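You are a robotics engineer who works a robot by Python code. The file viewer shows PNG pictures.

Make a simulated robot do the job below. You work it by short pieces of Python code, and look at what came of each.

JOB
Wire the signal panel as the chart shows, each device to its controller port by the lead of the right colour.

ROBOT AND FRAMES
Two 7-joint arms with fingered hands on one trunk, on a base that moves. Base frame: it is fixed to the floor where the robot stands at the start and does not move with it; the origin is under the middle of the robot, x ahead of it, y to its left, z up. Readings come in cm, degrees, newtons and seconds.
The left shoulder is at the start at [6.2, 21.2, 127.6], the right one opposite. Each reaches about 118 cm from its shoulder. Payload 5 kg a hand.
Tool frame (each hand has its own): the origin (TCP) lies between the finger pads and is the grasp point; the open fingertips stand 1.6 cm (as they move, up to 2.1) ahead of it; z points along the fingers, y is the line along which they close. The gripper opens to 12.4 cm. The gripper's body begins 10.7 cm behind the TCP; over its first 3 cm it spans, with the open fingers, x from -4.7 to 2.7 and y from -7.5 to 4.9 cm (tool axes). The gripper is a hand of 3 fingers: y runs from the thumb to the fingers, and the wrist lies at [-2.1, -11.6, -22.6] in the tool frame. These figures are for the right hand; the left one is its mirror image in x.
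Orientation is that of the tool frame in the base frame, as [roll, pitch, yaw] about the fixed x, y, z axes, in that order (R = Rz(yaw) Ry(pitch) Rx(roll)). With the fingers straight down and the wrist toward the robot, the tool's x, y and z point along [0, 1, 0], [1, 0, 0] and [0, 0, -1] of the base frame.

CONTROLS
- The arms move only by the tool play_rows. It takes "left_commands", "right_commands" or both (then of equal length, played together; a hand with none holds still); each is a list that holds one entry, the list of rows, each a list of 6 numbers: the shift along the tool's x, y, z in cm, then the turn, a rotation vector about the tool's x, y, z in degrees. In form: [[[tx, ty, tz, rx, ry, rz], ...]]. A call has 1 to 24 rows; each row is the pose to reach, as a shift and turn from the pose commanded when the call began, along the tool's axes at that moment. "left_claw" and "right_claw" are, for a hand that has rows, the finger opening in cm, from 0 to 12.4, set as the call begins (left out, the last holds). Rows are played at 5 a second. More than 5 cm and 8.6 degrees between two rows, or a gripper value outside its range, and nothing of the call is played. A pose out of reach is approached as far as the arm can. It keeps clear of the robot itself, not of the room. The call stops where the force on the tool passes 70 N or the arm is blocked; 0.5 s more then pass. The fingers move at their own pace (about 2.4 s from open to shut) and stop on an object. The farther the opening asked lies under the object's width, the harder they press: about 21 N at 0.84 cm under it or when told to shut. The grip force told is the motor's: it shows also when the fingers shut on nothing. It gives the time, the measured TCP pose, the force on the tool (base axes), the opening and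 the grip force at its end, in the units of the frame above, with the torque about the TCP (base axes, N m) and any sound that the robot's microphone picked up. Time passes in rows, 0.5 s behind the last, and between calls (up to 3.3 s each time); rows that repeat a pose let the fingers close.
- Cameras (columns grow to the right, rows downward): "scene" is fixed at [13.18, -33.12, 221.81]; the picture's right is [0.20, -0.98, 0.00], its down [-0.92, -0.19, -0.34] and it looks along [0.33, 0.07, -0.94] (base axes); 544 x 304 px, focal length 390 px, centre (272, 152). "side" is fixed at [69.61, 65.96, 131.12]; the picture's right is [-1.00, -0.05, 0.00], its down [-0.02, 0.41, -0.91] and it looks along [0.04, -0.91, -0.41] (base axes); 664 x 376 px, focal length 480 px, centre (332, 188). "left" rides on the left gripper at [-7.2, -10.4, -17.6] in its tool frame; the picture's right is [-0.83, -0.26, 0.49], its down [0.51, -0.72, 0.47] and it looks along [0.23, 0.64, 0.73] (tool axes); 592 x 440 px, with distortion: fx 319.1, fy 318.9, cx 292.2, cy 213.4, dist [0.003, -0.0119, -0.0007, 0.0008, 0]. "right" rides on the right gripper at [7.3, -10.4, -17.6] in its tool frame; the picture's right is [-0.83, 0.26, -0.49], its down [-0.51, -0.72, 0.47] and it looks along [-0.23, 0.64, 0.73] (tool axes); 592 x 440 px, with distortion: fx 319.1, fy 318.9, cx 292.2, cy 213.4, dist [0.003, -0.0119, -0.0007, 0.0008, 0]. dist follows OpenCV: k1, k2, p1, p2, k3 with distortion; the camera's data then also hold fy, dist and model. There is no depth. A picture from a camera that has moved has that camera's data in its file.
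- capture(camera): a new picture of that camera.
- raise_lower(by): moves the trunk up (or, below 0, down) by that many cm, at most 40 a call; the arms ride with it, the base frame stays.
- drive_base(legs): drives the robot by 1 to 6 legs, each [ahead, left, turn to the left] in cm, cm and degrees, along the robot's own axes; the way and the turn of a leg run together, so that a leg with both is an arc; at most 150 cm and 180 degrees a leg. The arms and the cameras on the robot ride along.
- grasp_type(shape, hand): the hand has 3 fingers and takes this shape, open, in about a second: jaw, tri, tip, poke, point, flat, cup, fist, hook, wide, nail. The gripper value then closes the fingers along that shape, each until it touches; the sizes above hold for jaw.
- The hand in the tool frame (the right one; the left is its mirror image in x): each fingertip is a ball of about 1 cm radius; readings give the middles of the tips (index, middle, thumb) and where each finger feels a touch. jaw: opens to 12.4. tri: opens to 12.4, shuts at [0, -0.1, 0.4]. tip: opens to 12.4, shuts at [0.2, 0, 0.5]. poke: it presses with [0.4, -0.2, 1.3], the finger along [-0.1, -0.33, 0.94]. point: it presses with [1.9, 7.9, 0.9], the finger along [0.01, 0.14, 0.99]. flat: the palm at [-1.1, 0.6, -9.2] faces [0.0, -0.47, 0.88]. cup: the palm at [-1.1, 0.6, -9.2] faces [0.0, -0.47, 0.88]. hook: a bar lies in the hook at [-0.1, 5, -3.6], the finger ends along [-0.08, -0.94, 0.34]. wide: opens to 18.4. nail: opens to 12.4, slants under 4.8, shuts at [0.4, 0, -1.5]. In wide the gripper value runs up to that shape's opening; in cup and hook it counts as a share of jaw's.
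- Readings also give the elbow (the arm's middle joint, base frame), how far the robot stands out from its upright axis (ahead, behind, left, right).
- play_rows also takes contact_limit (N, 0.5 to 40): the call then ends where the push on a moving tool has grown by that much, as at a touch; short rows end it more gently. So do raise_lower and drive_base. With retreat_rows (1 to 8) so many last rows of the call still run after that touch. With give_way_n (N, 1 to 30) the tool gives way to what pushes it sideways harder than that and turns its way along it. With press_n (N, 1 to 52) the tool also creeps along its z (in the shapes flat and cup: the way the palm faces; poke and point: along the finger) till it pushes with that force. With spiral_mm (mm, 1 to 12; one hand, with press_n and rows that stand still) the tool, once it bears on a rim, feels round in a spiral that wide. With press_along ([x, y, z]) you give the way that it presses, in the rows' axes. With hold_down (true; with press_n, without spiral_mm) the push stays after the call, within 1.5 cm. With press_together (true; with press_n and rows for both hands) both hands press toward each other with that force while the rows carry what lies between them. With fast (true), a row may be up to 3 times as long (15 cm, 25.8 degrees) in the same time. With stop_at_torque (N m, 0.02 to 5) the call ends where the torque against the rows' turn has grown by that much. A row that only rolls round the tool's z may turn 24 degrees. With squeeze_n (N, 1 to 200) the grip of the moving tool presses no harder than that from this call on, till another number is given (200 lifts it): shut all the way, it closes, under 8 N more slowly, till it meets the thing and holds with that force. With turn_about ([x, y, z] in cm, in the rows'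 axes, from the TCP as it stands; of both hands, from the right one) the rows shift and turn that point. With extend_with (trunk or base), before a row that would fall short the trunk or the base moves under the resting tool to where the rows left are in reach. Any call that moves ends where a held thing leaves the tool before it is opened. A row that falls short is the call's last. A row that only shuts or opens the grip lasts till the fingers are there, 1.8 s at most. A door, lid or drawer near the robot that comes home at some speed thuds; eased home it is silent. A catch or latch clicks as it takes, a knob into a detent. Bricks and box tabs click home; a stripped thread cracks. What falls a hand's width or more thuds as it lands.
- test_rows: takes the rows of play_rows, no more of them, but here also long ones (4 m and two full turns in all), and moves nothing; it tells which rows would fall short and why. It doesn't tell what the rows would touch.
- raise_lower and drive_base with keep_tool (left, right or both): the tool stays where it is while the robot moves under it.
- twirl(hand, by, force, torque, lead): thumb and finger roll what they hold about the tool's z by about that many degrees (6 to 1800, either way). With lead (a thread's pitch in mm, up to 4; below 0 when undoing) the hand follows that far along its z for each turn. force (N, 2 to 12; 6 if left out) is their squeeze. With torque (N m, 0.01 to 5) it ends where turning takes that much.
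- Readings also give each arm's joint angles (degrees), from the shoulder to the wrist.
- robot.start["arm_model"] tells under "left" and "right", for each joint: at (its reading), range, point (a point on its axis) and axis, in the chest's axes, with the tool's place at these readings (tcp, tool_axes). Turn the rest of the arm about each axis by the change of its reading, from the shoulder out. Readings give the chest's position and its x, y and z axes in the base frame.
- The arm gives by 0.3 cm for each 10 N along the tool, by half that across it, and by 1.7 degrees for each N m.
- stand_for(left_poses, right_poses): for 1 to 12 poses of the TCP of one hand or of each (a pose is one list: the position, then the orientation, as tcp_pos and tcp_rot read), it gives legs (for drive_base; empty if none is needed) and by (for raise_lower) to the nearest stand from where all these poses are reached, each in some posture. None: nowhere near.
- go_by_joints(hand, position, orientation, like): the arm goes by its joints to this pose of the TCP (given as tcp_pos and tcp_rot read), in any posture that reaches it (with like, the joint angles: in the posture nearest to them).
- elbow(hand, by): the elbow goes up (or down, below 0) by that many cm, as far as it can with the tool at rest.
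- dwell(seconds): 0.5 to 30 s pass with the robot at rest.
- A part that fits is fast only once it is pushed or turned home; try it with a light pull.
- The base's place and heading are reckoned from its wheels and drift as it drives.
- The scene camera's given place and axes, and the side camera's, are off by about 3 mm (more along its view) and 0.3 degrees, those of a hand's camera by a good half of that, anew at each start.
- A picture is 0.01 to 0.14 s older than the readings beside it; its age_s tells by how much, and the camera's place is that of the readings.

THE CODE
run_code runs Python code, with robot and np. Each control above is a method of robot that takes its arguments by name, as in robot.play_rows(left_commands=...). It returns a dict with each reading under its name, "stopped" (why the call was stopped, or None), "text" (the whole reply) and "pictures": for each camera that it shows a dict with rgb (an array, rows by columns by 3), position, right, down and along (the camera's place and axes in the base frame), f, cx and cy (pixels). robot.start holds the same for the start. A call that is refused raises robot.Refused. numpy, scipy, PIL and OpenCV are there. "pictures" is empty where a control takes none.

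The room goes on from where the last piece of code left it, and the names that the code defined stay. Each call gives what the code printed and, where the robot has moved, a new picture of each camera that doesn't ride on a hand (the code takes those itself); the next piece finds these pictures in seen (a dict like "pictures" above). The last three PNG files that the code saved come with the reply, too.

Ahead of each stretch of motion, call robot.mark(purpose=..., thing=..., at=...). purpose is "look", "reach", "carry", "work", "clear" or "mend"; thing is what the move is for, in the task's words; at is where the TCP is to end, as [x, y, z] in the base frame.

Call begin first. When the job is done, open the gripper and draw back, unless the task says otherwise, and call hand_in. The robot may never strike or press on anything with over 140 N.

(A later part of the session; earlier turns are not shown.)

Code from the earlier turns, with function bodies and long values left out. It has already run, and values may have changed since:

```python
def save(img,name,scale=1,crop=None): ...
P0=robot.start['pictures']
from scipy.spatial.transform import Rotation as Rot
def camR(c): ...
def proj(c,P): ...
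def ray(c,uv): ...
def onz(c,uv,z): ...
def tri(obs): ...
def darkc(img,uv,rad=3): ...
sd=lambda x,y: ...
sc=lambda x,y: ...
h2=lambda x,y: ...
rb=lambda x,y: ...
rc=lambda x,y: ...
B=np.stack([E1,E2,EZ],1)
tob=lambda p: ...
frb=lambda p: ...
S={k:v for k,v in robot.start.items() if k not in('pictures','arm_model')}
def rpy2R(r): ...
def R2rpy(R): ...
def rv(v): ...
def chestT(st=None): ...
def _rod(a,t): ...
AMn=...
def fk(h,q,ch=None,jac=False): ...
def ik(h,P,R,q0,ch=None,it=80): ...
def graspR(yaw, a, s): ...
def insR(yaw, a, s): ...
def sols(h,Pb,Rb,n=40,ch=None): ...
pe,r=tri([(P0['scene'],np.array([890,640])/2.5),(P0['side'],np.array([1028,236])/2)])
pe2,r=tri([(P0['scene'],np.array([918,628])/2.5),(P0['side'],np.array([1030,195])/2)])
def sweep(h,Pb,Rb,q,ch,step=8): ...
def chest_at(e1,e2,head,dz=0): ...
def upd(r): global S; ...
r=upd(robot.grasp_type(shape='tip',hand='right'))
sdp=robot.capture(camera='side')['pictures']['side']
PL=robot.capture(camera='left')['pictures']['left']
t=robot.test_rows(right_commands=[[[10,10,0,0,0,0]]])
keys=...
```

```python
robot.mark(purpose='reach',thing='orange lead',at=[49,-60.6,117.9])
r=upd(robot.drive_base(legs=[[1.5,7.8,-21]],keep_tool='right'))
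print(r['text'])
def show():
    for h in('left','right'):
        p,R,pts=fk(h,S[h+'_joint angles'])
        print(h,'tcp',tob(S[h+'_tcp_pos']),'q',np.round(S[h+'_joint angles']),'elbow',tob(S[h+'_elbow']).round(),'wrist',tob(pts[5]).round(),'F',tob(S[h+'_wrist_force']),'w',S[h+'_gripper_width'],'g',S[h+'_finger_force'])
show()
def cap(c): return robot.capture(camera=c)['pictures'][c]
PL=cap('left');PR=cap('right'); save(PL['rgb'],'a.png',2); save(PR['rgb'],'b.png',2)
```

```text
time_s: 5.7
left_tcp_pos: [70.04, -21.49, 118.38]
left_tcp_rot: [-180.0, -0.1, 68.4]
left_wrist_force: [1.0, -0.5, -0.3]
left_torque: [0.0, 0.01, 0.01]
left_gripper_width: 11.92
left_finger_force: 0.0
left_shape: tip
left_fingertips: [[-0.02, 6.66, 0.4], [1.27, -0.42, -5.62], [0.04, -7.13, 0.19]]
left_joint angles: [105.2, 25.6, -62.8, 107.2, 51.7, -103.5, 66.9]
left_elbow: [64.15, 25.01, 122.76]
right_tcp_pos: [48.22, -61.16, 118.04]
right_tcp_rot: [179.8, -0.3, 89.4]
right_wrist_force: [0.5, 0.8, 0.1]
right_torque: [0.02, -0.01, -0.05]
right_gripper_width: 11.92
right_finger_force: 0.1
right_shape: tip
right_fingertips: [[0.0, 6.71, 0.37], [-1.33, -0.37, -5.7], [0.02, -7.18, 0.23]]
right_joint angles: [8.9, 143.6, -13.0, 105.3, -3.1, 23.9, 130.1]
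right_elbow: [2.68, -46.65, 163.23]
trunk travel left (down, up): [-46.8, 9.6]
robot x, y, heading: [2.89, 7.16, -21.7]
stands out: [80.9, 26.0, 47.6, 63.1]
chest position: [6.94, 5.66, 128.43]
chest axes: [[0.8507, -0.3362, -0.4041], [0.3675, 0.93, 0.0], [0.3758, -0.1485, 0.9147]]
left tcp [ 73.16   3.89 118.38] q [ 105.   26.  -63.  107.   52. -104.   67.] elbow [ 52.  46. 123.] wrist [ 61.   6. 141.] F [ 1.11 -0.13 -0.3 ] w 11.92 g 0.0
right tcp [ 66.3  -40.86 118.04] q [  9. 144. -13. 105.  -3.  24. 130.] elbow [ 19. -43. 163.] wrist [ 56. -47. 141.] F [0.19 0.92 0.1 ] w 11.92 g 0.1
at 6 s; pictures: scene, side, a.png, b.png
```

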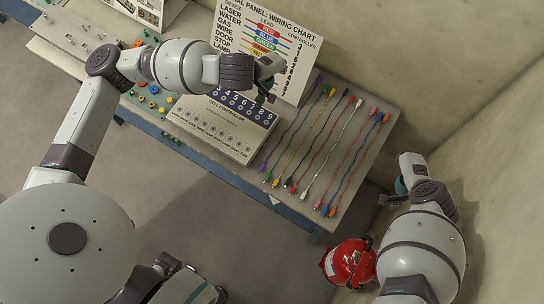

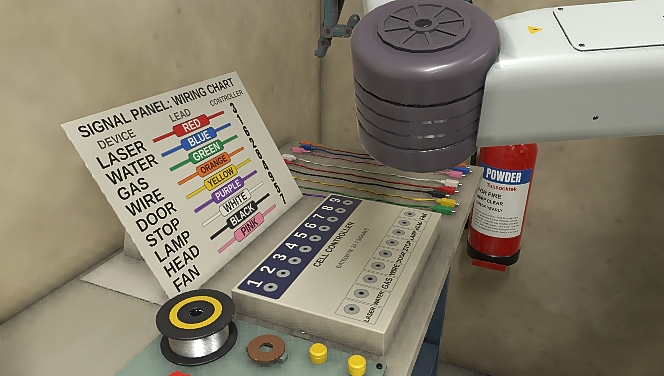

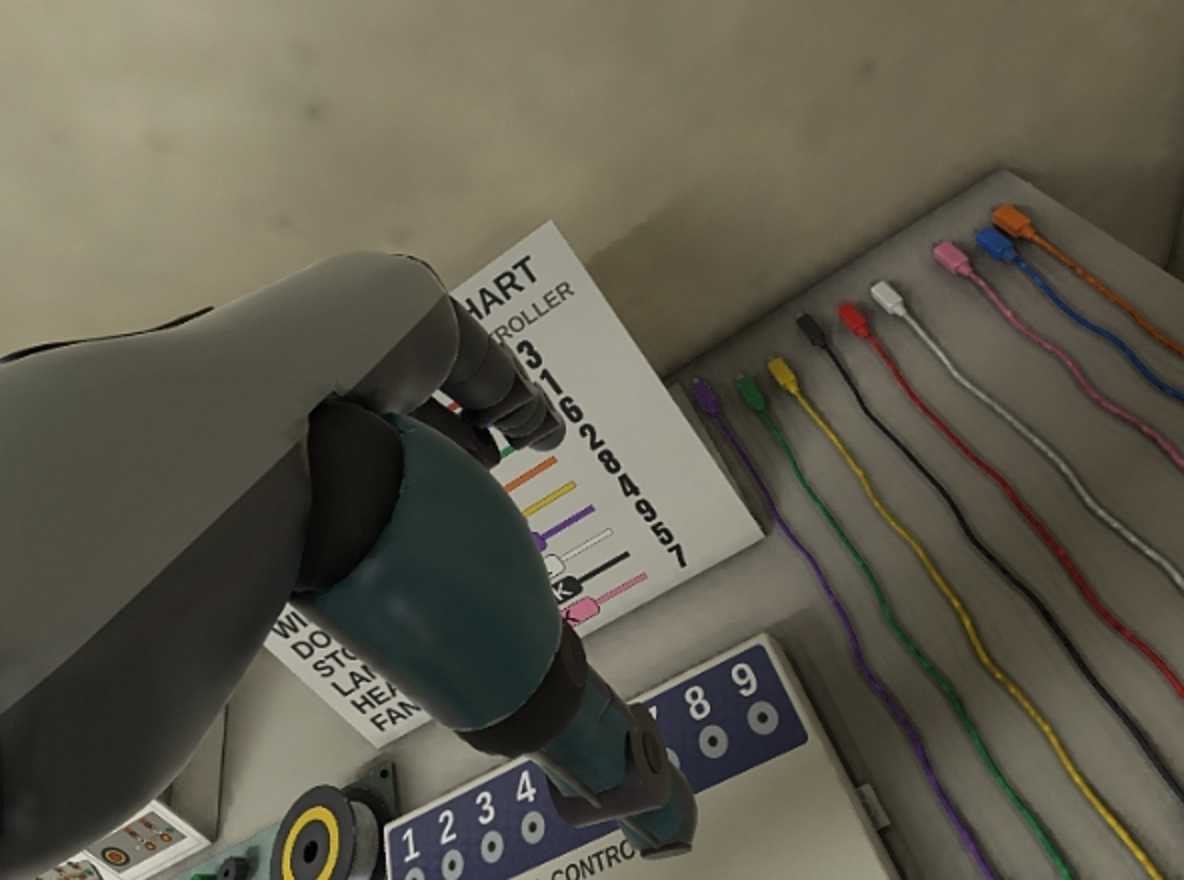

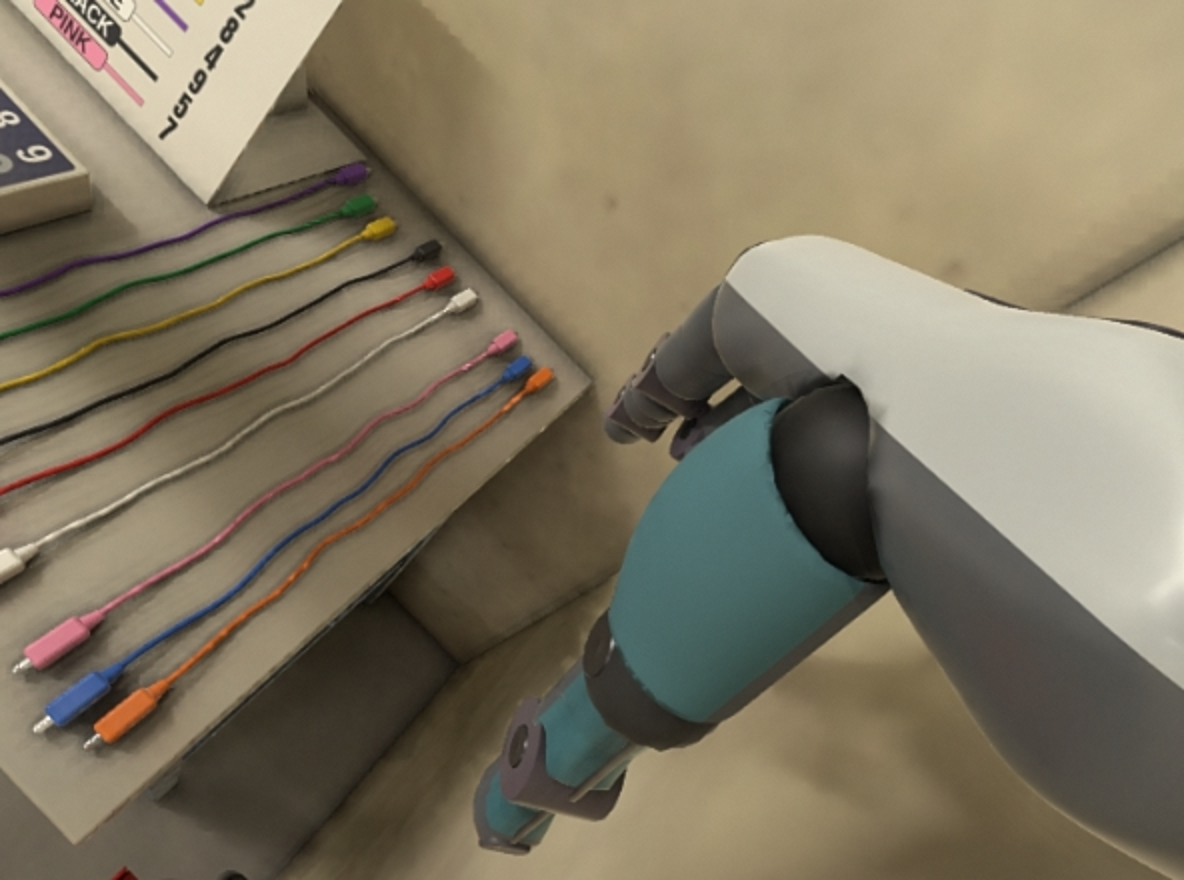

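```python
from scipy.interpolate import PchipInterpolator
from scipy.spatial.transform import RotationSpline, Slerp
def pose(h): return tob(S[h+'_tcp_pos']),B.T@rpy2R(S[h+'_tcp_rot'])
def dense(start,wps,n=400):
    pts=[start]+list(wps); P=np.array([np.asarray(p,float) for p,_ in pts]); Rs=Rot.from_matrix([r for _,r in pts])
    d=[max(np.linalg.norm(P[i+1]-P[i])/5,np.degrees((Rs[i].inv()*Rs[i+1]).magnitude())/8.6,1e-3) for i in range(len(P)-1)]
    t=np.r_[0,np.cumsum(d)]; tt=np.linspace(0,t[-1],n)
    pp=PchipInterpolator(t,P)(tt)
    rvs=np.array([(Rs[0].inv()*r).as_rotvec() for r in Rs])
    rr=Rs[0]*Rot.from_rotvec(PchipInterpolator(t,rvs)(tt))
    ds=np.maximum(np.linalg.norm(np.diff(pp,axis=0),axis=1)/5,np.degrees((rr[:-1].inv()*rr[1:]).magnitude())/8.6)+1e-9
    return pp,rr,np.r_[0,np.cumsum(ds)]
def prof(N,ramp=2.5):
    x=np.arange(N)+0.5; v=np.minimum(1,np.minimum(x+0.3,N-x+0.1)/ramp); return np.cumsum(v)/v.sum()
def plan(wl=None,wr=None,speed=0.9,N=None,starts=None,delay=None):
    D={}
    for h,w in(('left',wl),('right',wr)):
        if w: D[h]=dense((starts or {}).get(h) or pose(h),w)
    delay=delay or {}
    if N is None:
        N=2
        while any(N-delay.get(h,0)<2 or np.diff(np.r_[0,prof(N-delay.get(h,0))]).max()*d[2][-1]>speed for h,d in D.items()): N+=1
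    out={}
    for h,(pp,rr,s) in D.items():
        k=delay.get(h,0); u=np.r_[np.zeros(k),prof(N-k)]*s[-1]; idx=np.interp(u,s,np.arange(len(s)))
        sl=Slerp(np.arange(len(s)),rr)
        out[h]=[(np.array([np.interp(i,np.arange(len(s)),pp[:,j]) for j in range(3)]),sl(i).as_matrix()) for i in idx]
    return out
def torows(start,poses):
    p0,R0=start
    return [[float(x) for x in np.r_[R0.T@(p-p0),np.degrees(Rot.from_matrix(R0.T@R).as_rotvec())]] for p,R in poses]
def spheres(h,q):
    P,R,pts=fk(h,q); P=tob(P);R=B.T@R;pts=tob(pts); m=1 if h=='right' else -1; o=[]
    for t in(.4,.6,.8,1): o.append((pts[1]+(pts[3]-pts[1])*t,6.5,'upper'))
    for t,r in((.15,5.5),(.3,5.5),(.45,7),(.6,7.5),(.75,7),(.9,5.5),(1,5.5)): o.append((pts[3]+(pts[5]-pts[3])*t,r,'fore'))
    o.append((pts[6],4.8,'wrist'))
    for v,r in(((-1*m,-4.5,-14),3.8),((-1*m,1,-11),3.2),((0,-4,-9),2.5)): o.append((P+R@np.array(v),r,'hand'))
    o.append((P+R@np.array([7.3*m,-10.4,-17.6]),2.5,'cam'))
    return o
def boxd(p,lo,hi): 
    d=np.maximum(np.array(lo)-p,p-np.array(hi)); return np.linalg.norm(np.maximum(d,0))+min(d.max(),0)
cu=np.array([14.4,0,26.5]);cl=np.linalg.norm(cu);cu/=cl;cn=np.cross(cu,[0,1,0])
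def room(p):
    q=p-np.array([86,0.5,86]); 
    return dict(bench=boxd(p,(51.5,-34.5,70),(107,150,86)),box=boxd(p,(55,4,86),(77.7,40,90)),chart=boxd(np.array([q@cu,q[1],q@cn]),(0,0,-.3),(cl,42.5,.3)),
      back=107-p[0],wall=p[1]+55,ext=boxd(p,(39,-55,50),(53,-38,103)),spool=boxd(p,(72,42,86),(82,52,93.5)))
def sim(pl,q0=None,verbose=True):
    qs={h:np.array((q0 or {}).get(h,S[h+'_joint angles']),float) for h in('left','right')}; N=len(next(iter(pl.values()))); best={}
    for i in range(N):
        for h in pl:
            q,ok=ik(h,frb(pl[h][i][0]),B@pl[h][i][1],qs[h]); 
            if not ok and verbose: print('row',i,h,'ik short')
            qs[h]=q
        sp={h:spheres(h,qs[h]) for h in qs}
        for h in pl:
            for c,r,n in sp[h]:
                for k,d in room(c).items():
                    if d-r<best.get((h,k),(99,))[0]: best[(h,k)]=(round(d-r,1),n,i)
        for c,r,n in sp['left']:
            for c2,r2,n2 in sp['right']:
                d=np.linalg.norm(c-c2)-r-r2
                if d<best.get('arms',(99,))[0]: best['arms']=(round(d,1),n,n2,i)
    if verbose:
        print('rows',N,{k:(float(v[0]),)+v[1:] for k,v in best.items() if v[0]<6})
        for h in pl: print(' ',h,qs[h].round(),'elbow',tob(fk(h,qs[h])[2][3]).round())
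    return qs
def test(pl):
    t=robot.test_rows(**{h+'_commands':[torows(pose(h),pl[h][:24])] for h in pl}); print(t['text'].split('\n')[0] if 'every row' in t['text'] else t['text'])
def play(pl,lc=None,rc=None,**kw):
    N=len(next(iter(pl.values()))); st={h:pose(h) for h in pl}; nch=-(-N//24); sz=-(-N//nch)
    for a in range(0,N,sz):
        args={h+'_commands':[torows(st[h],pl[h][a:a+sz])] for h in pl}
        if a==0:
            if lc is not None: args['left_claw']=lc
            if rc is not None: args['right_claw']=rc
        r=upd(robot.play_rows(**args,**kw))
        extra=[l for l in r['text'].split('\n') if not any(l.startswith(k) for k in ('time_s','left_','right_','trunk travel','robot x','stands out','chest '))]
        if r['stopped'] or extra: print('STOP',r['stopped'],extra)
        if r['stopped']: break
        st={h:pl[h][min(a+sz,N)-1] for h in pl}
    return r
aL,aR=55,45
GL=graspR(180,aL,-1); GR=graspR(0,aR,-1)
pl=plan([([60,-22,106],Slerp([0,1],Rot.from_matrix([pose('left')[1],GL]))(0.7).as_matrix()),([57.5,-31,96],GL)],
        [([84,-28,110],Slerp([0,1],Rot.from_matrix([pose('right')[1],GR]))(0.55).as_matrix()),([97,-31,96],GR)])
sim(pl); test(pl)
```

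```text
rows 15 {('right', 'wall'): (-0.5, 'upper', 10)}
  left [ 85.  -9. -62.  63.  94. -81. -16.] elbow [ 49.  17. 107.]
  right [-65. 134.  67.  60. -21.  36.  47.] elbow [ 41. -47. 127.]
every row is in reach
at 6 s; pictures: scene, side
```

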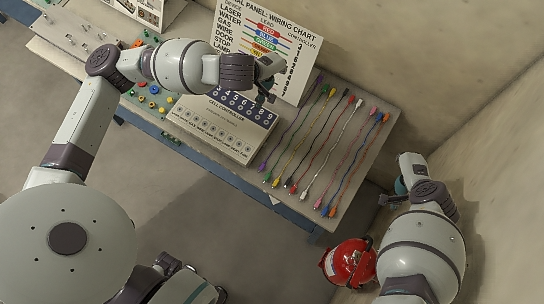

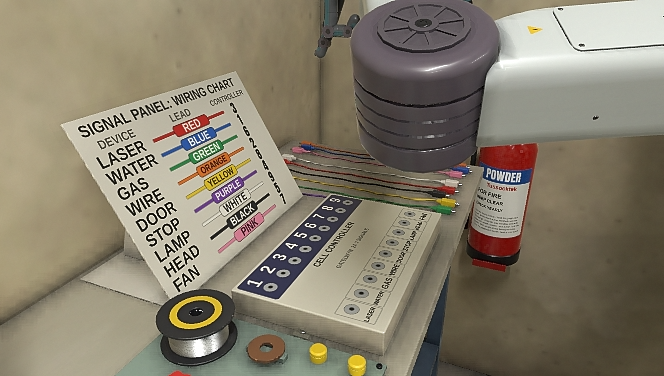

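```python
print('wall corner',tri([(P0['right'],h2(460,663)),(P0['scene'],np.array([950,505])/2.5)]))
# vertical wall corner line seen from side and scene cameras
def plane(c,a,b):
    o,d1=ray(c,a);_,d2=ray(c,b);n=np.cross(d1,d2);n/=np.linalg.norm(n);return n,n@o
n1,k1=plane(P0['side'],np.array([240+487/6,50/6]),np.array([240+481/6,590/6]))
n2,k2=plane(P0['scene'],np.array([1360,135])/2.5,np.array([1075,385])/2.5)
for z in(100,130): print(tob(np.linalg.solve(np.array([n1,n2,[0,0,1]]),[k1,k2,z])))
qh,ok=ik('right',frb([93,-31,106]),B@GR,[104,45,-107,60,-20,35,45]); print(qh.round(),ok,tob(fk('right',qh)[2][3]))
q0=np.array(S['right_joint angles'])
for sh in(18,):
  for t in np.linspace(0,1,11):
    q=q0+(qh-q0)*t; sp=spheres('right',q); off=np.array([0,sh,0])
    w={}
    for c,r,n in sp:
        for k,d in room(c+off).items(): w[k]=min(w.get(k,99),round(d-r,1))
    dl=min(np.linalg.norm(c-c2)-r-r2 for c,r,n in sp for c2,r2,n2 in spheres('left',S['left_joint angles']))
    print(round(t,1),(tob(fk('right',q)[0])+off).round(),{k:float(v) for k,v in w.items() if v<15},round(dl))
```

```text
wall corner (array([ 28.59, -45.81, 165.77]), array([-0.97, -1.15, -1.81, -1.36]))
[106.24 -54.88 100.  ]
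[105.41 -54.57 130.  ]
[ 126.   53. -117.   73.  -29.   36.   60.] True [ 35.99 -50.47 132.91]
0.0 [ 66. -23. 118.] {} 30
0.1 [ 63. -35. 120.] {'wall': 9.6} 42
0.2 [ 59. -43. 118.] {'wall': 1.2} 52
0.3 [ 57. -48. 113.] {'wall': -4.0} 56
0.4 [ 57. -49. 106.] {'wall': -5.9, 'ext': 7.9} 57
0.5 [ 61. -46. 100.] {'wall': -4.8, 'ext': 1.5} 56
0.6 [ 67. -40.  96.] {'wall': -1.2, 'ext': 0.5} 54
0.7 [ 74. -33.  94.] {'bench': 12.0, 'wall': 3.5, 'ext': -0.5} 52
0.8 [ 81. -25.  95.] {'bench': 13.0, 'wall': 8.4, 'ext': 4.3} 47
0.9 [ 87. -18.  99.] {'wall': 11.8, 'ext': 10.6} 40
1.0 [ 93. -13. 106.] {} 33
at 6 s; pictures: none, as the robot has not moved
```

```python
from scipy.optimize import minimize
spL=spheres('left',S['left_joint angles'])
LC=np.array([c for c,r,n in spL]);LR=np.array([r for c,r,n in spL])
def pathinfo(q1,sh,n=9):
    off=np.array([0,sh,0]); wall=99;oth=99;arm=99;T=[]
    for t in np.linspace(0,1,n):
        q=q0+(q1-q0)*t; sp=spheres('right',q); p=tob(fk('right',q)[0]); sp.append((p,7,'tcp')); T.append(p)
        for c,r,nm in sp:
            rm=room(c+off); w=rm.pop('wall')-r
            wall=min(wall,w+(3 if nm=='upper' else 0)); oth=min(oth,min(rm.values())-r); arm=min(arm,(np.linalg.norm(LC-c,axis=1)-LR-r).min())
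    T=np.array(T); d=T[-1]-T[0]; u=np.clip((T-T[0])@d/(d@d),0,1); dev=np.linalg.norm(T-T[0]-u[:,None]*d,axis=1).max(); sink=min(T[0,2],T[-1,2])-T[:,2].min()
    return wall,oth,arm,dev,sink,T
def cost(q):
    wall,oth,arm,dev,sink,T=pathinfo(q,19,7); P,R,pts=fk('right',q)
    ang=np.degrees(Rot.from_matrix((B.T@R).T@GR).magnitude())
    h=lambda x:max(x,0)**2
    return h(6-wall)*5+h(10-oth)+h(8-arm)+h(dev-14)+h(sink-2)*3+h(-42-tob(pts[3])[1])*2+(ang/15)**2+(np.linalg.norm(tob(P)-[90,-28,110])/6)**2+(abs(q[1]-35)/10)**2
res=minimize(cost,[115,35,-125,80,-15,30,60],method='Nelder-Mead',options=dict(maxfev=500,initial_simplex=np.array([115,35,-125,80,-15,30,60])+np.r_[np.zeros((1,7)),np.eye(7)*12]))
q1=res.x; print(res.fun,q1.round()); inf=pathinfo(q1,19,13); print(np.round(inf[:5],1)); print(inf[5].round())
P,R,pts=fk('right',q1); print(tob(pts).round(),B.T@R)
```

```text
51.672888850583085 [ 178.   28. -156.  140.   46.  -24.   47.]
[ 8.1  6.2  7.5 13.   3.3]
[[ 66. -41. 118.]
 [ 62. -48. 119.]
 [ 59. -51. 116.]
 [ 58. -49. 112.]
 [ 60. -43. 109.]
 [ 63. -33. 107.]
 [ 65. -21. 108.]
 [ 65. -10. 110.]
 [ 62.  -0. 111.]
 [ 59.   6. 111.]
 [ 57.   6. 109.]
 [ 56.   2. 109.]
 [ 56.  -6. 111.]]
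[[  6.  -5. 128.]
 [  6. -14. 128.]
 [ 11. -20. 139.]
 [ 27. -35. 165.]
 [ 35. -27. 155.]
 [ 44. -10. 133.]
 [ 47.  -8. 128.]] [[-0.81  0.36  0.46]
 [ 0.22  0.92 -0.33]
 [-0.54 -0.17 -0.82]]
at 6 s; pictures: none, as the robot has not moved
```

```python
lo=np.array([70,15,-140,60,-80,-60,20]);hi=np.array([150,60,-70,130,60,70,150])
def cost(q):
    wall,oth,arm,dev,sink,T=pathinfo(q,20,7); P,R,pts=fk('right',q)
    ang=np.degrees(Rot.from_matrix((B.T@R).T@GR).magnitude())
    h=lambda x:max(x,0)**2
    return h(5-wall)*5+h(10-oth)+h(8-arm)+h(dev-12)+h(sink-2)*3+h(-43-tob(pts[3])[1])*2+(ang/20)**2+(np.linalg.norm(tob(P)-[90,-28,115])/8)**2
import time;t0=time.time()
for x0 in([135,35,-120,90,-15,10,80],[120,35,-100,100,20,20,110]):
    res=minimize(cost,x0,method='L-BFGS-B',bounds=list(zip(lo,hi)),options=dict(maxfun=400,eps=0.3))
    q1=res.x; print(res.fun,q1.round(),time.time()-t0); inf=pathinfo(q1,20,9); print(np.round(inf[:5],1)); print(inf[5].round().tolist())
    P,R,pts=fk('right',q1); print(tob(pts[[3,5]]).round(),'\n',B.T@R)
```

```text
53.861356681876956 [ 150.   26. -136.  130.   15.  -30.   93.] 5.285317420959473
[ 8.6  5.3  7.2 14.1  2.1]
[[66.0, -41.0, 118.0], [61.0, -51.0, 117.0], [60.0, -51.0, 110.0], [63.0, -42.0, 105.0], [68.0, -26.0, 103.0], [69.0, -8.0, 105.0], [66.0, 7.0, 107.0], [62.0, 15.0, 107.0], [60.0, 14.0, 105.0]]
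[[ 42. -33. 152.]
 [ 49.   0. 124.]] 
 [[-0.81  0.47  0.34]
 [ 0.53  0.84  0.11]
 [-0.24  0.27 -0.93]]
70.41835536656508 [126.  41. -90.  90.  21.  18. 109.] 10.744202136993408
[ 4.  11.5  5.7 14.1  0. ]
[[66.0, -41.0, 118.0], [64.0, -50.0, 122.0], [63.0, -54.0, 121.0], [66.0, -53.0, 119.0], [71.0, -47.0, 119.0], [78.0, -36.0, 121.0], [83.0, -22.0, 128.0], [84.0, -5.0, 136.0], [81.0, 11.0, 144.0]]
[[ 42. -43. 136.]
 [ 74. -13. 142.]] 
 [[-0.85  0.52  0.11]
 [ 0.28  0.27  0.92]
 [ 0.45  0.81 -0.37]]
at 6 s; pictures: none, as the robot has not moved
```

```python
qh,ok=ik('right',frb([97,-32,101]),B@GR,[104,45,-107,60,-20,35,45])
for q in sweep('right',np.array([97,-32,101]),GR,qh,None,10): print(q.round(),tob(fk('right',q)[2][3]).round())
def seg(qa,qb,sh,n=5):
    off=np.array([0,sh,0]); wall=99;oth=99;arm=99;T=[]
    for t in np.linspace(0,1,n):
        q=qa+(qb-qa)*t; sp=spheres('right',q); p=tob(fk('right',q)[0]); sp.append((p,7,'tcp')); T.append(p)
        for c,r,nm in sp:
            rm=room(c+off); w=rm.pop('wall')-r
            wall=min(wall,w); oth=min(oth,min(rm.values())-r); arm=min(arm,(np.linalg.norm(LC-c,axis=1)-LR-r).min())
    T=np.array(T); d=T[-1]-T[0]; u=np.clip((T-T[0])@d/(d@d),0,1); dev=np.linalg.norm(T-T[0]-u[:,None]*d,axis=1).max(); sink=min(T[0,2],T[-1,2])-T[:,2].min()
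    return wall,oth,arm,dev,sink,T
```

```text
[ 132.   40. -145.   61.   16.   37.   30.] [ 42. -43. 137.]
[ 131.   41. -140.   61.    8.   37.   33.] [ 42. -44. 136.]
[ 129.   43. -135.   61.    1.   37.   37.] [ 41. -45. 134.]
[ 126.   44. -129.   61.   -6.   37.   41.] [ 41. -46. 133.]
[ 124.   46. -124.   61.  -12.   37.   45.] [ 40. -47. 132.]
[ 121.   47. -118.   61.  -19.   38.   49.] [ 40. -47. 130.]
[ 118.   48. -112.   61.  -25.   39.   52.] [ 40. -48. 129.]
[ 115.   48. -106.   61.  -32.   40.   56.] [ 39. -48. 127.]
[112.  49. -99.  61. -38.  41.  59.] [ 39. -48. 126.]
[109.  49. -93.  61. -44.  43.  61.] [ 39. -48. 124.]
[105.  49. -86.  61. -50.  44.  64.] [ 39. -48. 123.]
[102.  49. -79.  61. -55.  46.  66.] [ 39. -48. 121.]
[ 98.  48. -72.  61. -61.  49.  68.] [ 38. -48. 119.]
[ 94.  47. -65.  61. -66.  51.  70.] [ 38. -47. 117.]
[ 91.  46. -58.  61. -71.  54.  71.] [ 38. -47. 116.]
[ 88.  44. -51.  61. -77.  57.  72.] [ 39. -46. 114.]
[ 85.  43. -44.  61. -82.  60.  72.] [ 39. -45. 112.]
[ 83.  40. -37.  61. -87.  63.  73.] [ 39. -44. 110.]
[ 80.  38. -30.  61. -93.  66.  73.] [ 39. -42. 109.]
[ 79.  35. -23.  61. -98.  70.  72.] [ 40. -41. 107.]
[  77.   32.  -17.   61. -104.   73.   72.] [ 40. -39. 106.]
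[  76.   28.  -10.   61. -109.   77.   71.] [ 41. -37. 105.]
[  76.   25.   -4.   61. -115.   80.   69.] [ 42. -34. 104.]
[  76.   21.    3.   61. -121.   83.   67.] [ 43. -32. 103.]
[  76.   18.    9.   61. -127.   87.   65.] [ 44. -30. 103.]
[  77.   14.   15.   61. -133.   89.   63.] [ 44. -27. 103.]
[  78.   11.   21.   61. -139.   92.   60.] [ 45. -25. 103.]
[  79.    8.   27.   61. -145.   94.   57.] [ 46. -23. 104.]
[  81.    5.   33.   61. -151.   96.   54.] [ 47. -21. 105.]
[  83.    2.   39.   61. -158.   98.   51.] [ 48. -19. 106.]
at 6 s; pictures: none, as the robot has not moved
```

```python
def chest_rel(e1,e2,head):
    cp,cR=chestT(); x,y,hd=S['robot x, y, heading']; Rz=rv([0,0,head-hd])
    return frb([e1,e2,0])+Rz@(cp-np.array([x,y,0])),Rz@cR
print('now',tob(list(S['robot x, y, heading'][:2])+[0]))
keys=[('L near orange','left',[57.5,-31.5,87.2],graspR(180,55,-1),[94,-10,-95,60,-56,70,144]),
   ('L d1','left',[60.5,37,92],insR(-105,55,-1),[65,51,-63,127,6,-58,-4]),('L d3','left',[60.5,29.5,92],insR(-90,55,-1),[65,51,-63,127,6,-58,-4]),('L d5','left',[60.5,22,92],insR(-90,55,-1),[95,17,-102,123,2,-89,27]),('L d9','left',[60.5,7,92],insR(-90,55,-1),[95,17,-102,123,2,-89,27]),
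   ('R far orange','right',[100,-31.5,87.2],GR,[83,70,-76,69,-44,30,58]),('R hover','right',[99,-31.5,97],GR,[83,70,-76,69,-44,30,58]),('R mid','right',[85,-10,105],GR,[83,70,-76,69,-44,30,58]),
   ('R c2','right',[73,33,92],insR(0,45,-1),[77,28,-68,100,19,-57,109]),('R d2','right',[60.5,33,92],insR(-20,45,-1),[77,28,-68,100,19,-57,109]),('R c9','right',[73,7,92],insR(0,45,-1),[58,62,-52,119,31,-42,99])]
for st in [(2,12,-25),(0,12,-23)]:
    ch=chest_rel(*st); print('STAND',st)
    for name,h,Pb,Rb,qq in keys:
        q,ok=ik(h,frb(Pb),B@Rb,qq,ch)
        if not ok: print(name,'fail'); continue
        sw=sweep(h,np.array(Pb),Rb,q,ch); el=np.array([tob(fk(h,x,ch)[2][3]) for x in sw]); rg=AMn[h]['rng']
        mg=np.array([min((x-rg[:,0]).min(),(rg[:,1]-x).min()) for x in sw])
        i=np.argmin(abs(el[:,2]-118)+ (0.3*abs(el[:,1]-(60 if h=='left' else -60))))
        print('  ',name,sw[i].round(),el[i].round(),'margin',mg[i].round(),'elbow e2',el[:,1].min().round(),el[:,1].max().round(),'z',el[:,2].min().round(),el[:,2].max().round())
```

```text
now [0.25 7.72 0.  ]
STAND (2, 12, -25)
   L near orange [ 103.   -8. -106.   56.  -40.   54.  147.] [ 55.  19. 118.] margin 15.0 elbow e2 10.0 19.0 z 98.0 130.0
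   L d1 [  0.  78.  -0. 128. -75.  21.  68.] [ 13.  79. 117.] margin 16.0 elbow e2 30.0 80.0 z 80.0 126.0
   L d3 [ 57.  79. -64. 137.  10. -25.  -9.] [ 22.  78. 118.] margin 7.0 elbow e2 16.0 78.0 z 80.0 129.0
   L d5 [ 85.  70. -94. 139.  -0. -36.   5.] [ 31.  75. 118.] margin 5.0 elbow e2 18.0 75.0 z 80.0 132.0
   L d9 [ 101.   45. -110.  135.   -4.  -55.   20.] [ 47.  61. 118.] margin 9.0 elbow e2 17.0 63.0 z 80.0 138.0
   R far orange [100.  36. -96.  40. -27.  46.  40.] [ 44. -38. 118.] margin 38.0 elbow e2 -38.0 -19.0 z 104.0 125.0
   R hover [ 97.  42. -72.  51. -57.  51.  59.] [ 40. -42. 118.] margin 49.0 elbow e2 -42.0 -18.0 z 104.0 133.0
   R mid [ 95.  51. -70.  99. -93.  42. 111.] [ 35. -47. 118.] margin 45.0 elbow e2 -48.0 2.0 z 93.0 147.0
   R c2 [ 103.   19. -103.  101.   24.  -39.  127.] [ 50. -26. 118.] margin 42.0 elbow e2 -26.0 8.0 z 85.0 133.0
   R d2 [ 104.   13. -110.  120.   13.  -76.  157.] [ 52. -21. 119.] margin 15.0 elbow e2 -24.0 9.0 z 81.0 125.0
   R c9 [ 97.  48. -95. 110.  42. -26.  96.] [ 36. -45. 117.] margin 34.0 elbow e2 -45.0 5.0 z 83.0 134.0
STAND (0, 12, -23)
   L near orange [ 102.  -13. -105.   48.  -38.   58.  144.] [ 51.  17. 117.] margin 10.0 elbow e2 11.0 18.0 z 101.0 127.0
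   L d1 [ 32.  81. -32. 125. -70.  19.  66.] [ 14.  80. 119.] margin 19.0 elbow e2 30.0 80.0 z 80.0 129.0
   L d3 [ 72.  76. -77. 134.  13. -24. -10.] [ 21.  78. 118.] margin 10.0 elbow e2 18.0 78.0 z 80.0 131.0
   L d5 [ 92.  66. -99. 135.   1. -34.   6.] [ 30.  74. 119.] margin 9.0 elbow e2 18.0 74.0 z 80.0 134.0
   L d9 [ 102.   43. -109.  132.   -2.  -52.   19.] [ 45.  61. 119.] margin 12.0 elbow e2 15.0 63.0 z 80.0 140.0
   R far orange [ 101.   35. -101.   33.  -20.   48.   36.] [ 44. -36. 118.] margin 31.0 elbow e2 -36.0 -20.0 z 106.0 123.0
   R hover [ 97.  42. -71.  47. -56.  53.  57.] [ 40. -40. 118.] margin 45.0 elbow e2 -41.0 -18.0 z 106.0 132.0
   R mid [ 95.  52. -69.  96. -91.  41. 109.] [ 34. -46. 118.] margin 48.0 elbow e2 -47.0 2.0 z 93.0 146.0
   R c2 [ 103.   21. -103.   99.   25.  -37.  126.] [ 49. -25. 118.] margin 44.0 elbow e2 -26.0 7.0 z 85.0 133.0
   R d2 [ 105.   16. -110.  119.   13.  -74.  157.] [ 51. -21. 119.] margin 15.0 elbow e2 -24.0 9.0 z 81.0 129.0
   R c9 [ 97.  49. -95. 108.  44. -25.  95.] [ 36. -45. 118.] margin 36.0 elbow e2 -45.0 7.0 z 83.0 134.0
at 6 s; pictures: none, as the robot has not moved
```

```python
chA=chest_rel(1,12.5,-24)
qe,ok=ik('right',frb([98,-31,101]),B@GR,[118,44,-110,55,-20,35,45],chA); print(qe.round(),ok,tob(fk('right',qe,chA)[2][3]),tob(fk('right',qe)[0]))
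def cost(qm):
    a=seg(q0,qm,18);b=seg(qm,qe,18); h=lambda x:max(x,0)**2
    T=np.r_[a[5],b[5][1:]]; Lg=np.linalg.norm(np.diff(T,axis=0),axis=1).sum()
    return sum(h(4-s[0])*5+h(9-s[1])+h(10-s[2])+h(s[3]-5)+h(s[4]-1)*3 for s in(a,b))+Lg*0.5+(np.abs(qm-q0).sum()+np.abs(qm-qe).sum())*0.05
res=minimize(cost,[62,90,-55,105,-10,20,100],method='L-BFGS-B',options=dict(maxfun=500,eps=0.2))
qm=res.x; print(res.fun,qm.round())
for a,b in((q0,qm),(qm,qe)):
    s=seg(a,b,18,7); print(np.round(s[:5],1),s[5].round().tolist())
```

```text
[ 118.   44. -113.   54.  -20.   43.   47.] True [ 40.46 -42.05 128.73] [ 98.92 -31.85 101.  ]
119.53672770447169 [ 49.  77. -13.  94.  -3.  24.  87.]
[ 4.1 13.6 30.5  5.2  0. ] [[66.0, -41.0, 118.0], [67.0, -44.0, 121.0], [68.0, -46.0, 123.0], [70.0, -48.0, 125.0], [72.0, -48.0, 126.0], [74.0, -47.0, 128.0], [77.0, -45.0, 130.0]]
[ 5.7  1.1 33.7  5.6  1.8] [[77.0, -45.0, 130.0], [82.0, -43.0, 121.0], [87.0, -39.0, 112.0], [90.0, -33.0, 106.0], [93.0, -30.0, 101.0], [96.0, -29.0, 99.0], [99.0, -32.0, 101.0]]
at 6 s; pictures: none, as the robot has not moved
```

```python
robot.mark(purpose='reach',thing='orange lead (far plug), right elbow needs room from the wall',at=[float(x) for x in frb([98,-31,101])])
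r=upd(robot.drive_base(legs=[[0,18,0]])); print(r['stopped'],S['robot x, y, heading']); show()
P,R,_=fk('right',qm)
r=upd(robot.go_by_joints(hand='right',position=[float(x) for x in P],orientation=[float(x) for x in R2rpy(R)],like=[float(x) for x in qm]))
print(r['stopped'],r['time_s']); show()
```

```text
None [9.56, 24.25, -21.7]
left tcp [ 73.57  21.9  118.45] q [ 105.   26.  -63.  107.   52. -104.   67.] elbow [ 52.  64. 123.] wrist [ 62.  24. 141.] F [-0.5  -1.25  0.  ] w 11.92 g 0.1
right tcp [ 66.83 -22.86 118.01] q [  9. 144. -13. 105.  -3.  24. 130.] elbow [ 19. -25. 163.] wrist [ 56. -29. 140.] F [-0.53 -0.3   0.1 ] w 11.92 g 0.0
None 11.3
left tcp [ 73.51  22.12 118.37] q [ 105.   26.  -63.  107.   52. -103.   67.] elbow [ 52.  64. 123.] wrist [ 62.  25. 141.] F [ 0.13 -1.23  0.  ] w 11.92 g 0.0
right tcp [ 77.52 -27.22 130.04] q [ -2. 102.  16.  94.  57.  36.  43.] elbow [ 13. -42. 136.] wrist [ 57. -42. 128.] F [-0.04  0.41 -0.1 ] w 11.91 g 0.0
at 11 s; pictures: scene, side
```

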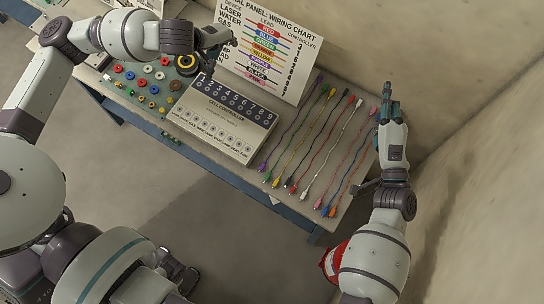

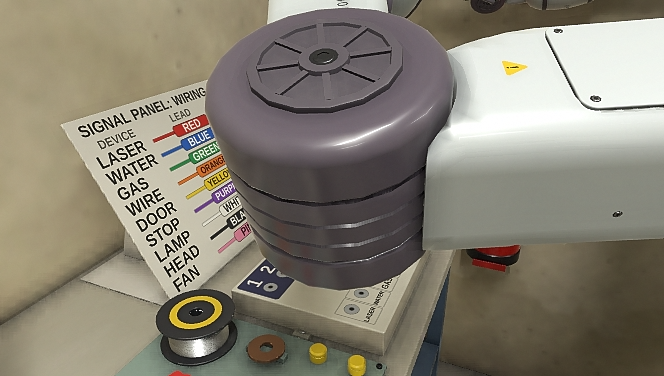

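```python
print(r['text'][-600:])
q0=np.array(S['right_joint angles']); spL=spheres('left',S['left_joint angles']);LC=np.array([c for c,r_,n in spL]);LR=np.array([r_ for c,r_,n in spL])
P,R,_=fk('right',qe)
for q in sweep('right',tob(P),B.T@R,qe,None,20):
    s=seg(q0,q,0,9); print(q.round(),tob(fk('right',q)[2][3]).round(),np.round(s[:5],1),s[5][[2,4,6]].round().tolist())
```

```text
_tcp_rot: [111.7, 0.7, 99.4]
right_wrist_force: [0.1, 0.4, -0.1]
right_torque: [0.0, 0.02, 0.02]
right_gripper_width: 11.91
right_finger_force: 0.0
right_shape: tip
right_fingertips: [[0.0, 6.71, 0.37], [-1.33, -0.37, -5.7], [0.02, -7.18, 0.23]]
right_joint angles: [-2.5, 101.6, 16.0, 93.6, 57.0, 35.5, 43.1]
right_elbow: [-2.13, -44.03, 135.64]
trunk travel left (down, up): [-46.8, 9.6]
robot x, y, heading: [9.58, 24.3, -21.7]
stands out: [81.8, 26.0, 47.6, 79.4]
chest position: [13.79, 22.54, 128.57]
chest axes: [[0.8514, -0.3367, -0.4021], [0.3678, 0.9299, -0.0001], [0.374, -0.1478, 0.9156]]
[ 127.   39. -137.   54.    7.   42.   34.] [ 44. -24. 134.] [-1.8 -9.5 31.6 25.8 12.4] [[74.0, -41.0, 112.0], [81.0, -30.0, 94.0], [90.0, -13.0, 89.0]]
[ 123.   42. -125.   54.   -7.   42.   41.] [ 43. -26. 132.] [-2.2 -7.  32.7 24.8 10.1] [[74.0, -41.0, 114.0], [80.0, -32.0, 96.0], [90.0, -16.0, 91.0]]
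[ 118.   44. -113.   54.  -20.   43.   47.] [ 42. -27. 129.] [-2.5 -4.9 33.7 23.8  8.2] [[74.0, -41.0, 115.0], [80.0, -34.0, 99.0], [90.0, -18.0, 93.0]]
[ 112.   45. -100.   54.  -33.   45.   53.] [ 42. -28. 126.] [-2.7 -4.4 34.3 22.7  6.4] [[74.0, -41.0, 117.0], [79.0, -35.0, 102.0], [89.0, -21.0, 95.0]]
[106.  45. -87.  54. -45.  48.  58.] [ 42. -28. 123.] [-3.2 -3.2 34.7 21.9  4.9] [[74.0, -40.0, 119.0], [79.0, -36.0, 104.0], [89.0, -23.0, 96.0]]
[100.  45. -73.  54. -57.  52.  62.] [ 41. -27. 120.] [-3.8 -2.1 35.  21.3  3.5] [[74.0, -40.0, 120.0], [78.0, -37.0, 106.0], [89.0, -24.0, 98.0]]
[ 94.  43. -59.  54. -68.  57.  65.] [ 41. -26. 117.] [-4.2 -1.4 35.2 20.7  2.9] [[74.0, -40.0, 122.0], [78.0, -38.0, 108.0], [88.0, -25.0, 99.0]]
[ 88.  40. -45.  54. -80.  62.  67.] [ 42. -25. 113.] [-4.6 -1.7 35.1 20.1  2.4] [[73.0, -39.0, 123.0], [77.0, -38.0, 110.0], [88.0, -27.0, 100.0]]
[ 84.  35. -31.  54. -91.  68.  67.] [ 42. -22. 110.] [-5.1 -2.3 34.8 19.6  2. ] [[73.0, -39.0, 125.0], [76.0, -38.0, 111.0], [87.0, -28.0, 101.0]]
[  81.   30.  -17.   54. -103.   74.   66.] [ 43. -19. 108.] [-5.6 -3.3 34.2 19.4  1.7] [[72.0, -39.0, 126.0], [76.0, -39.0, 113.0], [87.0, -29.0, 102.0]]
[  80.   24.   -4.   54. -115.   81.   64.] [ 44. -15. 106.] [-6.2 -3.9 33.2 19.4  1.4] [[72.0, -39.0, 128.0], [75.0, -40.0, 115.0], [87.0, -30.0, 102.0]]
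[  80.   18.    8.   54. -127.   86.   61.] [ 46. -11. 106.] [-7.  -4.1 31.6 20.2  1.2] [[71.0, -39.0, 130.0], [74.0, -41.0, 116.0], [87.0, -32.0, 103.0]]
[  82.   12.   21.   54. -139.   91.   56.] [ 47.  -7. 106.] [-8.  -4.5 29.7 21.6  1. ] [[70.0, -39.0, 132.0], [74.0, -44.0, 118.0], [87.0, -35.0, 104.0]]
[  85.    6.   33.   54. -152.   95.   51.] [ 49.  -3. 107.] [-9.4 -4.5 27.7 23.9  0.9] [[69.0, -40.0, 134.0], [73.0, -46.0, 120.0], [87.0, -38.0, 104.0]]
at 11 s; pictures: none, as the robot has not moved
```

```python
# pseudo-inverse prediction for the keep_tool drive
q=np.array(robot.start['right_joint angles']); c0=chestT(robot.start); P,R,_=fk('right',q,c0)
for t in np.linspace(0,1,30):
    ch=(c0[0]+(np.array([6.94,5.66,128.43])-c0[0])*t, rv([0,0,-21.7*t])@c0[1]); q,ok=ik('right',P,R,q,ch)
print(q.round(1),'actual [8.9,143.6,-13,105.3,-3.1,23.9,130.1]')
p,Rb=pose('right')
for d in([0,0,0],[-3,2,0],[-2,5,0],[0,8,0],[0,12,-3]):
    q,ok=ik('right',frb(p+d),B@Rb,q0); print(d,q.round())
    sw=sweep('right',p+d,Rb,q,None,6)
    print('   min j2 dist to pole',min(abs(x[1]-90) for x in sw).round(1),[x[:3].round().tolist() for x in sw[::8]])
```

```text
[  8.  144.1 -11.8 105.1  -3.1  23.9 130.1] actual [8.9,143.6,-13,105.3,-3.1,23.9,130.1]
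[0, 0, 0] [ -3. 101.  16.  94.  57.  36.  43.]
   min j2 dist to pole 4.2 [[-9.0, 145.0, -26.0], [1.0, 121.0, -8.0], [-3.0, 101.0, 16.0], [-30.0, 95.0, 50.0], [-62.0, 94.0, 85.0]]
[-3, 2, 0] [ 10.  94.  10. 100.  47.  28.  47.]
   min j2 dist to pole 0.8 [[-63.0, 91.0, 87.0], [-29.0, 91.0, 53.0], [3.0, 92.0, 18.0], [13.0, 107.0, -5.0], [3.0, 131.0, -19.0]]
[-2, 5, 0] [  1.  97.  17. 102.  59.  28.  37.]
   min j2 dist to pole 2.4 [[-5.0, 146.0, -25.0], [6.0, 120.0, -9.0], [4.0, 98.0, 13.0], [-25.0, 93.0, 47.0], [-58.0, 92.0, 81.0]]
[0, 8, 0] [ -8. 101.  24. 103.  70.  29.  28.]
   min j2 dist to pole 5.4 [[-5.0, 144.0, -19.0], [2.0, 118.0, -1.0], [-12.0, 100.0, 28.0], [-41.0, 96.0, 63.0]]
[0, 12, -3] [-16. 102.  29. 107.  80.  30.  15.]
   min j2 dist to pole 6.7 [[-8.0, 146.0, -17.0], [-3.0, 119.0, 2.0], [-20.0, 101.0, 33.0], [-50.0, 97.0, 68.0]]
at 11 s; pictures: none, as the robot has not moved
```

```python
def mix(Ra,Rb,t): return Slerp([0,1],Rot.from_matrix([Ra,Rb]))(t).as_matrix()
def trace(pl,h,every=2):
    q=np.array(S[h+'_joint angles'],float); prev=pose(h)
    for i,(p,R) in enumerate(pl[h]):
        for t in(.33,.66,1): q,ok=ik(h,frb(prev[0]+(p-prev[0])*t),B@mix(prev[1],R,t),q)
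        prev=(p,R)
        if i%every==0 or i==len(pl[h])-1: print('   ',i,p.round(),q.round(),tob(fk(h,q)[2][3]).round(),'' if ok else 'SHORT')
Rn=pose('right')[1]; Pe=tob(fk('right',qe)[0]); Re=B.T@fk('right',qe)[1]; print(Pe)
for w1,t in(([75,-22,108],0.0),([74,-20,108],0.25),([76,-18,106],0.4)):
    pl=plan(None,[(w1,mix(Rn,Re,t)),(Pe,Re)],speed=0.7); sim(pl); trace(pl,'right',2)
```

```text
[ 99.59 -13.67 101.35]
rows 23 {('right', 'wall'): (5.8, 'fore', 0), ('right', 'ext'): (-2.3, 'fore', 7)}
  right [-48. 147.  26.  54.  28.  44.  23.] elbow [ 46. -21. 137.]
    0 [ 77. -27. 129.] [ -3. 101.  16.  94.  57.  36.  42.] [ 13. -42. 135.] 
    2 [ 76. -26. 123.] [-9. 99. 17. 97. 61. 38. 34.] [ 13. -43. 133.] 
    4 [ 75. -25. 117.] [-18. 100.  19.  97.  67.  44.  25.] [ 14. -42. 133.] 
    6 [ 75. -23. 110.] [-30. 104.  21.  97.  74.  52.  17.] [ 18. -42. 133.] 
    8 [ 76. -20. 105.] [-39. 110.  23.  95.  78.  57.  11.] [ 23. -40. 133.] 
    10 [ 80. -18. 104.] [-40. 117.  22.  90.  74.  55.   9.] [ 27. -38. 135.] 
    12 [ 83. -17. 103.] [-41. 123.  21.  84.  69.  53.   8.] [ 32. -35. 137.] 
    14 [ 87. -16. 102.] [-41. 130.  20.  79.  65.  51.   9.] [ 36. -32. 138.] 
    16 [ 90. -15. 102.] [-41. 137.  17.  73.  60.  50.  10.] [ 39. -28. 140.] 
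    18 [ 94. -15. 101.] [-42. 144.  15.  66.  56.  49.  11.] [ 43. -24. 140.] 
    20 [ 98. -14. 101.] [-46. 146.  21.  58.  39.  45.  19.] [ 45. -22. 139.] 
    22 [100. -14. 101.] [-48. 147.  25.  54.  29.  45.  23.] [ 46. -21. 138.] 
rows 19 {('right', 'wall'): (5.8, 'fore', 0), ('right', 'ext'): (2.4, 'fore', 7)}
  right [-48. 147.  26.  54.  29.  45.  23.] elbow [ 46. -21. 138.]
    0 [ 77. -27. 129.] [ -3. 101.  16.  94.  57.  36.  42.] [ 13. -42. 135.] 
    2 [ 76. -25. 123.] [-6. 98. 15. 97. 56. 37. 36.] [ 12. -43. 133.] 
    4 [ 75. -23. 117.] [-13.  99.  16.  98.  58.  41.  27.] [ 13. -43. 133.] 
    6 [ 74. -21. 110.] [-23. 103.  17.  98.  60.  45.  18.] [ 16. -42. 134.] 
    8 [ 75. -19. 106.] [-27. 108.  18.  97.  57.  45.  12.] [ 20. -41. 135.] 
    10 [ 79. -17. 104.] [-31. 117.  19.  92.  55.  44.   9.] [ 26. -38. 138.] 
    12 [ 84. -16. 103.] [-35. 126.  20.  85.  52.  43.   8.] [ 32. -34. 140.] 
    14 [ 90. -15. 102.] [-39. 136.  19.  75.  49.  43.  11.] [ 39. -28. 141.] 
    16 [ 97. -14. 101.] [-43. 147.  17.  61.  44.  46.  15.] [ 45. -22. 140.] 
    18 [100. -14. 101.] [-48. 147.  25.  54.  29.  45.  23.] [ 46. -21. 138.] 
rows 19 {('right', 'wall'): (5.8, 'fore', 0), ('right', 'ext'): (4.7, 'fore', 7)}
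  right [-48. 147.  26.  54.  29.  45.  23.] elbow [ 46. -21. 138.]
    0 [ 77. -27. 129.] [ -4. 101.  16.  94.  57.  36.  42.] [ 13. -42. 135.] 
    2 [ 77. -25. 124.] [ -9. 101.  17.  95.  57.  39.  35.] [ 14. -42. 135.] 
    4 [ 76. -23. 117.] [-16. 103.  18.  96.  58.  42.  27.] [ 16. -42. 135.] 
    6 [ 76. -20. 111.] [-24. 107.  19.  96.  58.  44.  18.] [ 19. -41. 135.] 
    8 [ 76. -18. 106.] [-28. 111.  19.  96.  55.  44.  12.] [ 21. -40. 136.] 
    10 [ 78. -17. 104.] [-30. 117.  19.  94.  51.  41.   9.] [ 25. -38. 138.] 
    12 [ 83. -15. 103.] [-34. 126.  20.  86.  49.  41.   8.] [ 32. -34. 141.] 
    14 [ 90. -14. 102.] [-38. 137.  20.  75.  46.  42.  11.] [ 39. -28. 141.] 
    16 [ 97. -14. 101.] [-43. 146.  18.  62.  42.  45.  16.] [ 44. -22. 140.] 
    18 [100. -14. 101.] [-48. 147.  26.  54.  28.  44.  24.] [ 46. -21. 137.]
at 11 s; pictures: none, as the robot has not moved
```

```python
qs=np.array([8.9,143.6,-13,105.3,-3.1,23.9,130.1]); Pm,Rm,_=fk('right',qm); Ps,Rs_,_=fk('right',qs)
print('one-shot',ik('right',Pm,Rm,qs)[0].round())
q=qs.copy()
for t in np.linspace(0,1,40): q,ok=ik('right',Ps+(Pm-Ps)*t,mix(Rs_,Rm,t),q)
print('line',q.round(),'actual',q0)
for x in sweep('right',tob(Pm),B.T@Rm,qm,None,15): print(x.round(),tob(fk('right',x)[2][3]).round(),round(np.linalg.norm(x-qm)),round(abs(x-qm).max()))
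print(qm,R2rpy(Rm),S['right_tcp_rot'])
```

```text
one-shot [ 50.  78. -15.  94.   0.  24.  84.]
line [-19.  97.  38.  94.  46.  31.  50.] actual [ -2.5 101.6  16.   93.6  57.   35.5  43.1]
[ 164.   83. -146.   94.   48.   31.   49.] [ 13. -43. 132.] 187 133
[ 155.   84. -135.   94.   44.   30.   51.] [ 13. -43. 131.] 172 122
[ 145.   85. -124.   94.   41.   29.   53.] [ 13. -43. 130.] 158 111
[ 135.   85. -113.   94.   39.   29.   55.] [ 12. -43. 129.] 143 100
[ 125.   86. -102.   94.   37.   28.   56.] [ 12. -43. 128.] 128 89
[115.  86. -92.  94.  35.  28.  58.] [ 12. -43. 128.] 114 78
[105.  86. -81.  94.  33.  27.  59.] [ 12. -43. 127.] 99 68
[ 95.  85. -70.  94.  30.  27.  61.] [ 12. -43. 127.] 85 57
[ 85.  85. -59.  94.  28.  26.  63.] [ 13. -43. 126.] 71 46
[ 76.  84. -48.  94.  25.  26.  65.] [ 13. -43. 125.] 57 35
[ 67.  83. -38.  94.  20.  25.  69.] [ 13. -43. 124.] 43 25
[ 59.  82. -28.  94.  14.  24.  73.] [ 13. -43. 123.] 29 18
[ 53.  80. -20.  94.   6.  24.  80.] [ 13. -42. 121.] 15 10
[ 49.  77. -13.  94.  -3.  24.  87.] [ 13. -42. 119.] 0 0
[ 47.  74.  -8.  94. -14.  24.  95.] [ 14. -41. 116.] 15 10
[ 46.  70.  -3.  94. -25.  26. 104.] [ 15. -40. 114.] 30 21
[ 45.  66.   1.  94. -36.  28. 112.] [ 16. -39. 111.] 45 32
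[ 46.  62.   5.  94. -46.  31. 119.] [ 17. -38. 108.] 59 43
[ 47.  56.   9.  94. -57.  35. 126.] [ 19. -36. 105.] 74 54
[ 49.  50.  14.  94. -67.  41. 131.] [ 22. -33. 102.] 88 63
[ 52.  44.  19.  94. -76.  48. 135.] [ 25. -30. 100.] 101 72
[ 56.  37.  24.  94. -84.  56. 136.] [ 28. -26.  98.] 114 80
[ 60.  30.  30.  94. -91.  65. 137.] [ 32. -21.  97.] 127 88
[ 65.  23.  36.  94. -98.  73. 136.] [ 37. -17.  97.] 139 95
[  70.   17.   42.   94. -105.   81.  134.] [ 41. -13.  99.] 152 102
[  76.   12.   48.   94. -112.   89.  132.] [ 44.  -9. 101.] 164 109
[  82.    7.   55.   94. -120.   97.  128.] [ 47.  -5. 105.] 177 116
[  88.    3.   62.   94. -127.  103.  124.] [ 50.  -2. 109.] 189 124
[  95.    0.   69.   94. -135.  109.  118.] [ 52.   0. 113.] 201 132
[ 101.   -2.   76.   94. -144.  114.  112.] [ 53.   2. 118.] 213 141
[ 49.    76.77 -13.15  93.62  -3.25  23.86  87.12] [111.64   0.81  99.42] [111.7, 0.7, 99.4]
at 11 s; pictures: none, as the robot has not moved
```

```python
p,Rb=pose('right')
def elbow_sim(h,q,dz):
    P,R,pts=fk(h,q); z0=pts[3][2]
    for k in range(300):
        J=fk(h,q,None,True)[3]; n=np.linalg.svd(J)[2][-1]
        g=fk(h,q+n*0.5)[2][3][2]-fk(h,q)[2][3][2]; n=n*np.sign(g)*np.sign(dz)
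        q,ok=ik(h,P,R,q+n*1.5)
        if abs(fk(h,q)[2][3][2]-z0)>=abs(dz): break
    return q
for d in([-5,2,0],[-7,2,0],[-9,2,0],[-7,3,3]):
    q=q0.copy()
    for t in np.linspace(0,1,20): q,ok=ik('right',frb(p+np.array(d)*t),B@Rb,q)
    q2=elbow_sim('right',q,-14); print(d,q.round(),tob(fk('right',q)[2][3]).round(),'->',q2.round(),tob(fk('right',q2)[2][3]).round())
    pl=plan(None,[([85,-17,118],mix(Rb,Re,0.5)),(Pe,Re)],starts={'right':(p+d,Rb)},speed=0.7); sim(pl,{'right':q2})
```

```text
[-5, 2, 0] [ 10.  84.  19. 103.  22.  22.  66.] [  8. -43. 123.] -> [ 31.  65.  15. 103. -41.  26. 118.] [ 11. -39. 109.]
rows 16 {('right', 'ext'): (5.3, 'upper', 10)}
  right [ 87.  38. -41.  54. -83.  64.  67.] elbow [ 42. -24. 113.]
[-7, 2, 0] [  2.  81.  29. 105.  13.  21.  74.] [  6. -43. 121.] -> [ 28.  62.  21. 105. -48.  28. 124.] [ 10. -38. 107.]
rows 16 {('right', 'ext'): (5.0, 'upper', 10)}
  right [ 86.  38. -38.  54. -85.  65.  67.] elbow [ 42. -24. 112.]
[-9, 2, 0] [ -5.  78.  37. 107.   7.  21.  80.] [  4. -43. 120.] -> [ 25.  60.  26. 107. -52.  30. 128.] [  9. -38. 106.]
rows 16 {('right', 'ext'): (4.8, 'fore', 8)}
  right [ 86.  37. -37.  54. -86.  66.  67.] elbow [ 42. -23. 112.]
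[-7, 3, 3] [  3.  82.  31. 106.   9.  19.  80.] [  6. -43. 122.] -> [ 32.  63.  20. 106. -54.  28. 132.] [ 12. -39. 108.]
rows 16 {('right', 'ext'): (4.5, 'fore', 8)}
  right [ 85.  37. -36.  54. -87.  66.  67.] elbow [ 42. -23. 111.]
at 11 s; pictures: none, as the robot has not moved
```

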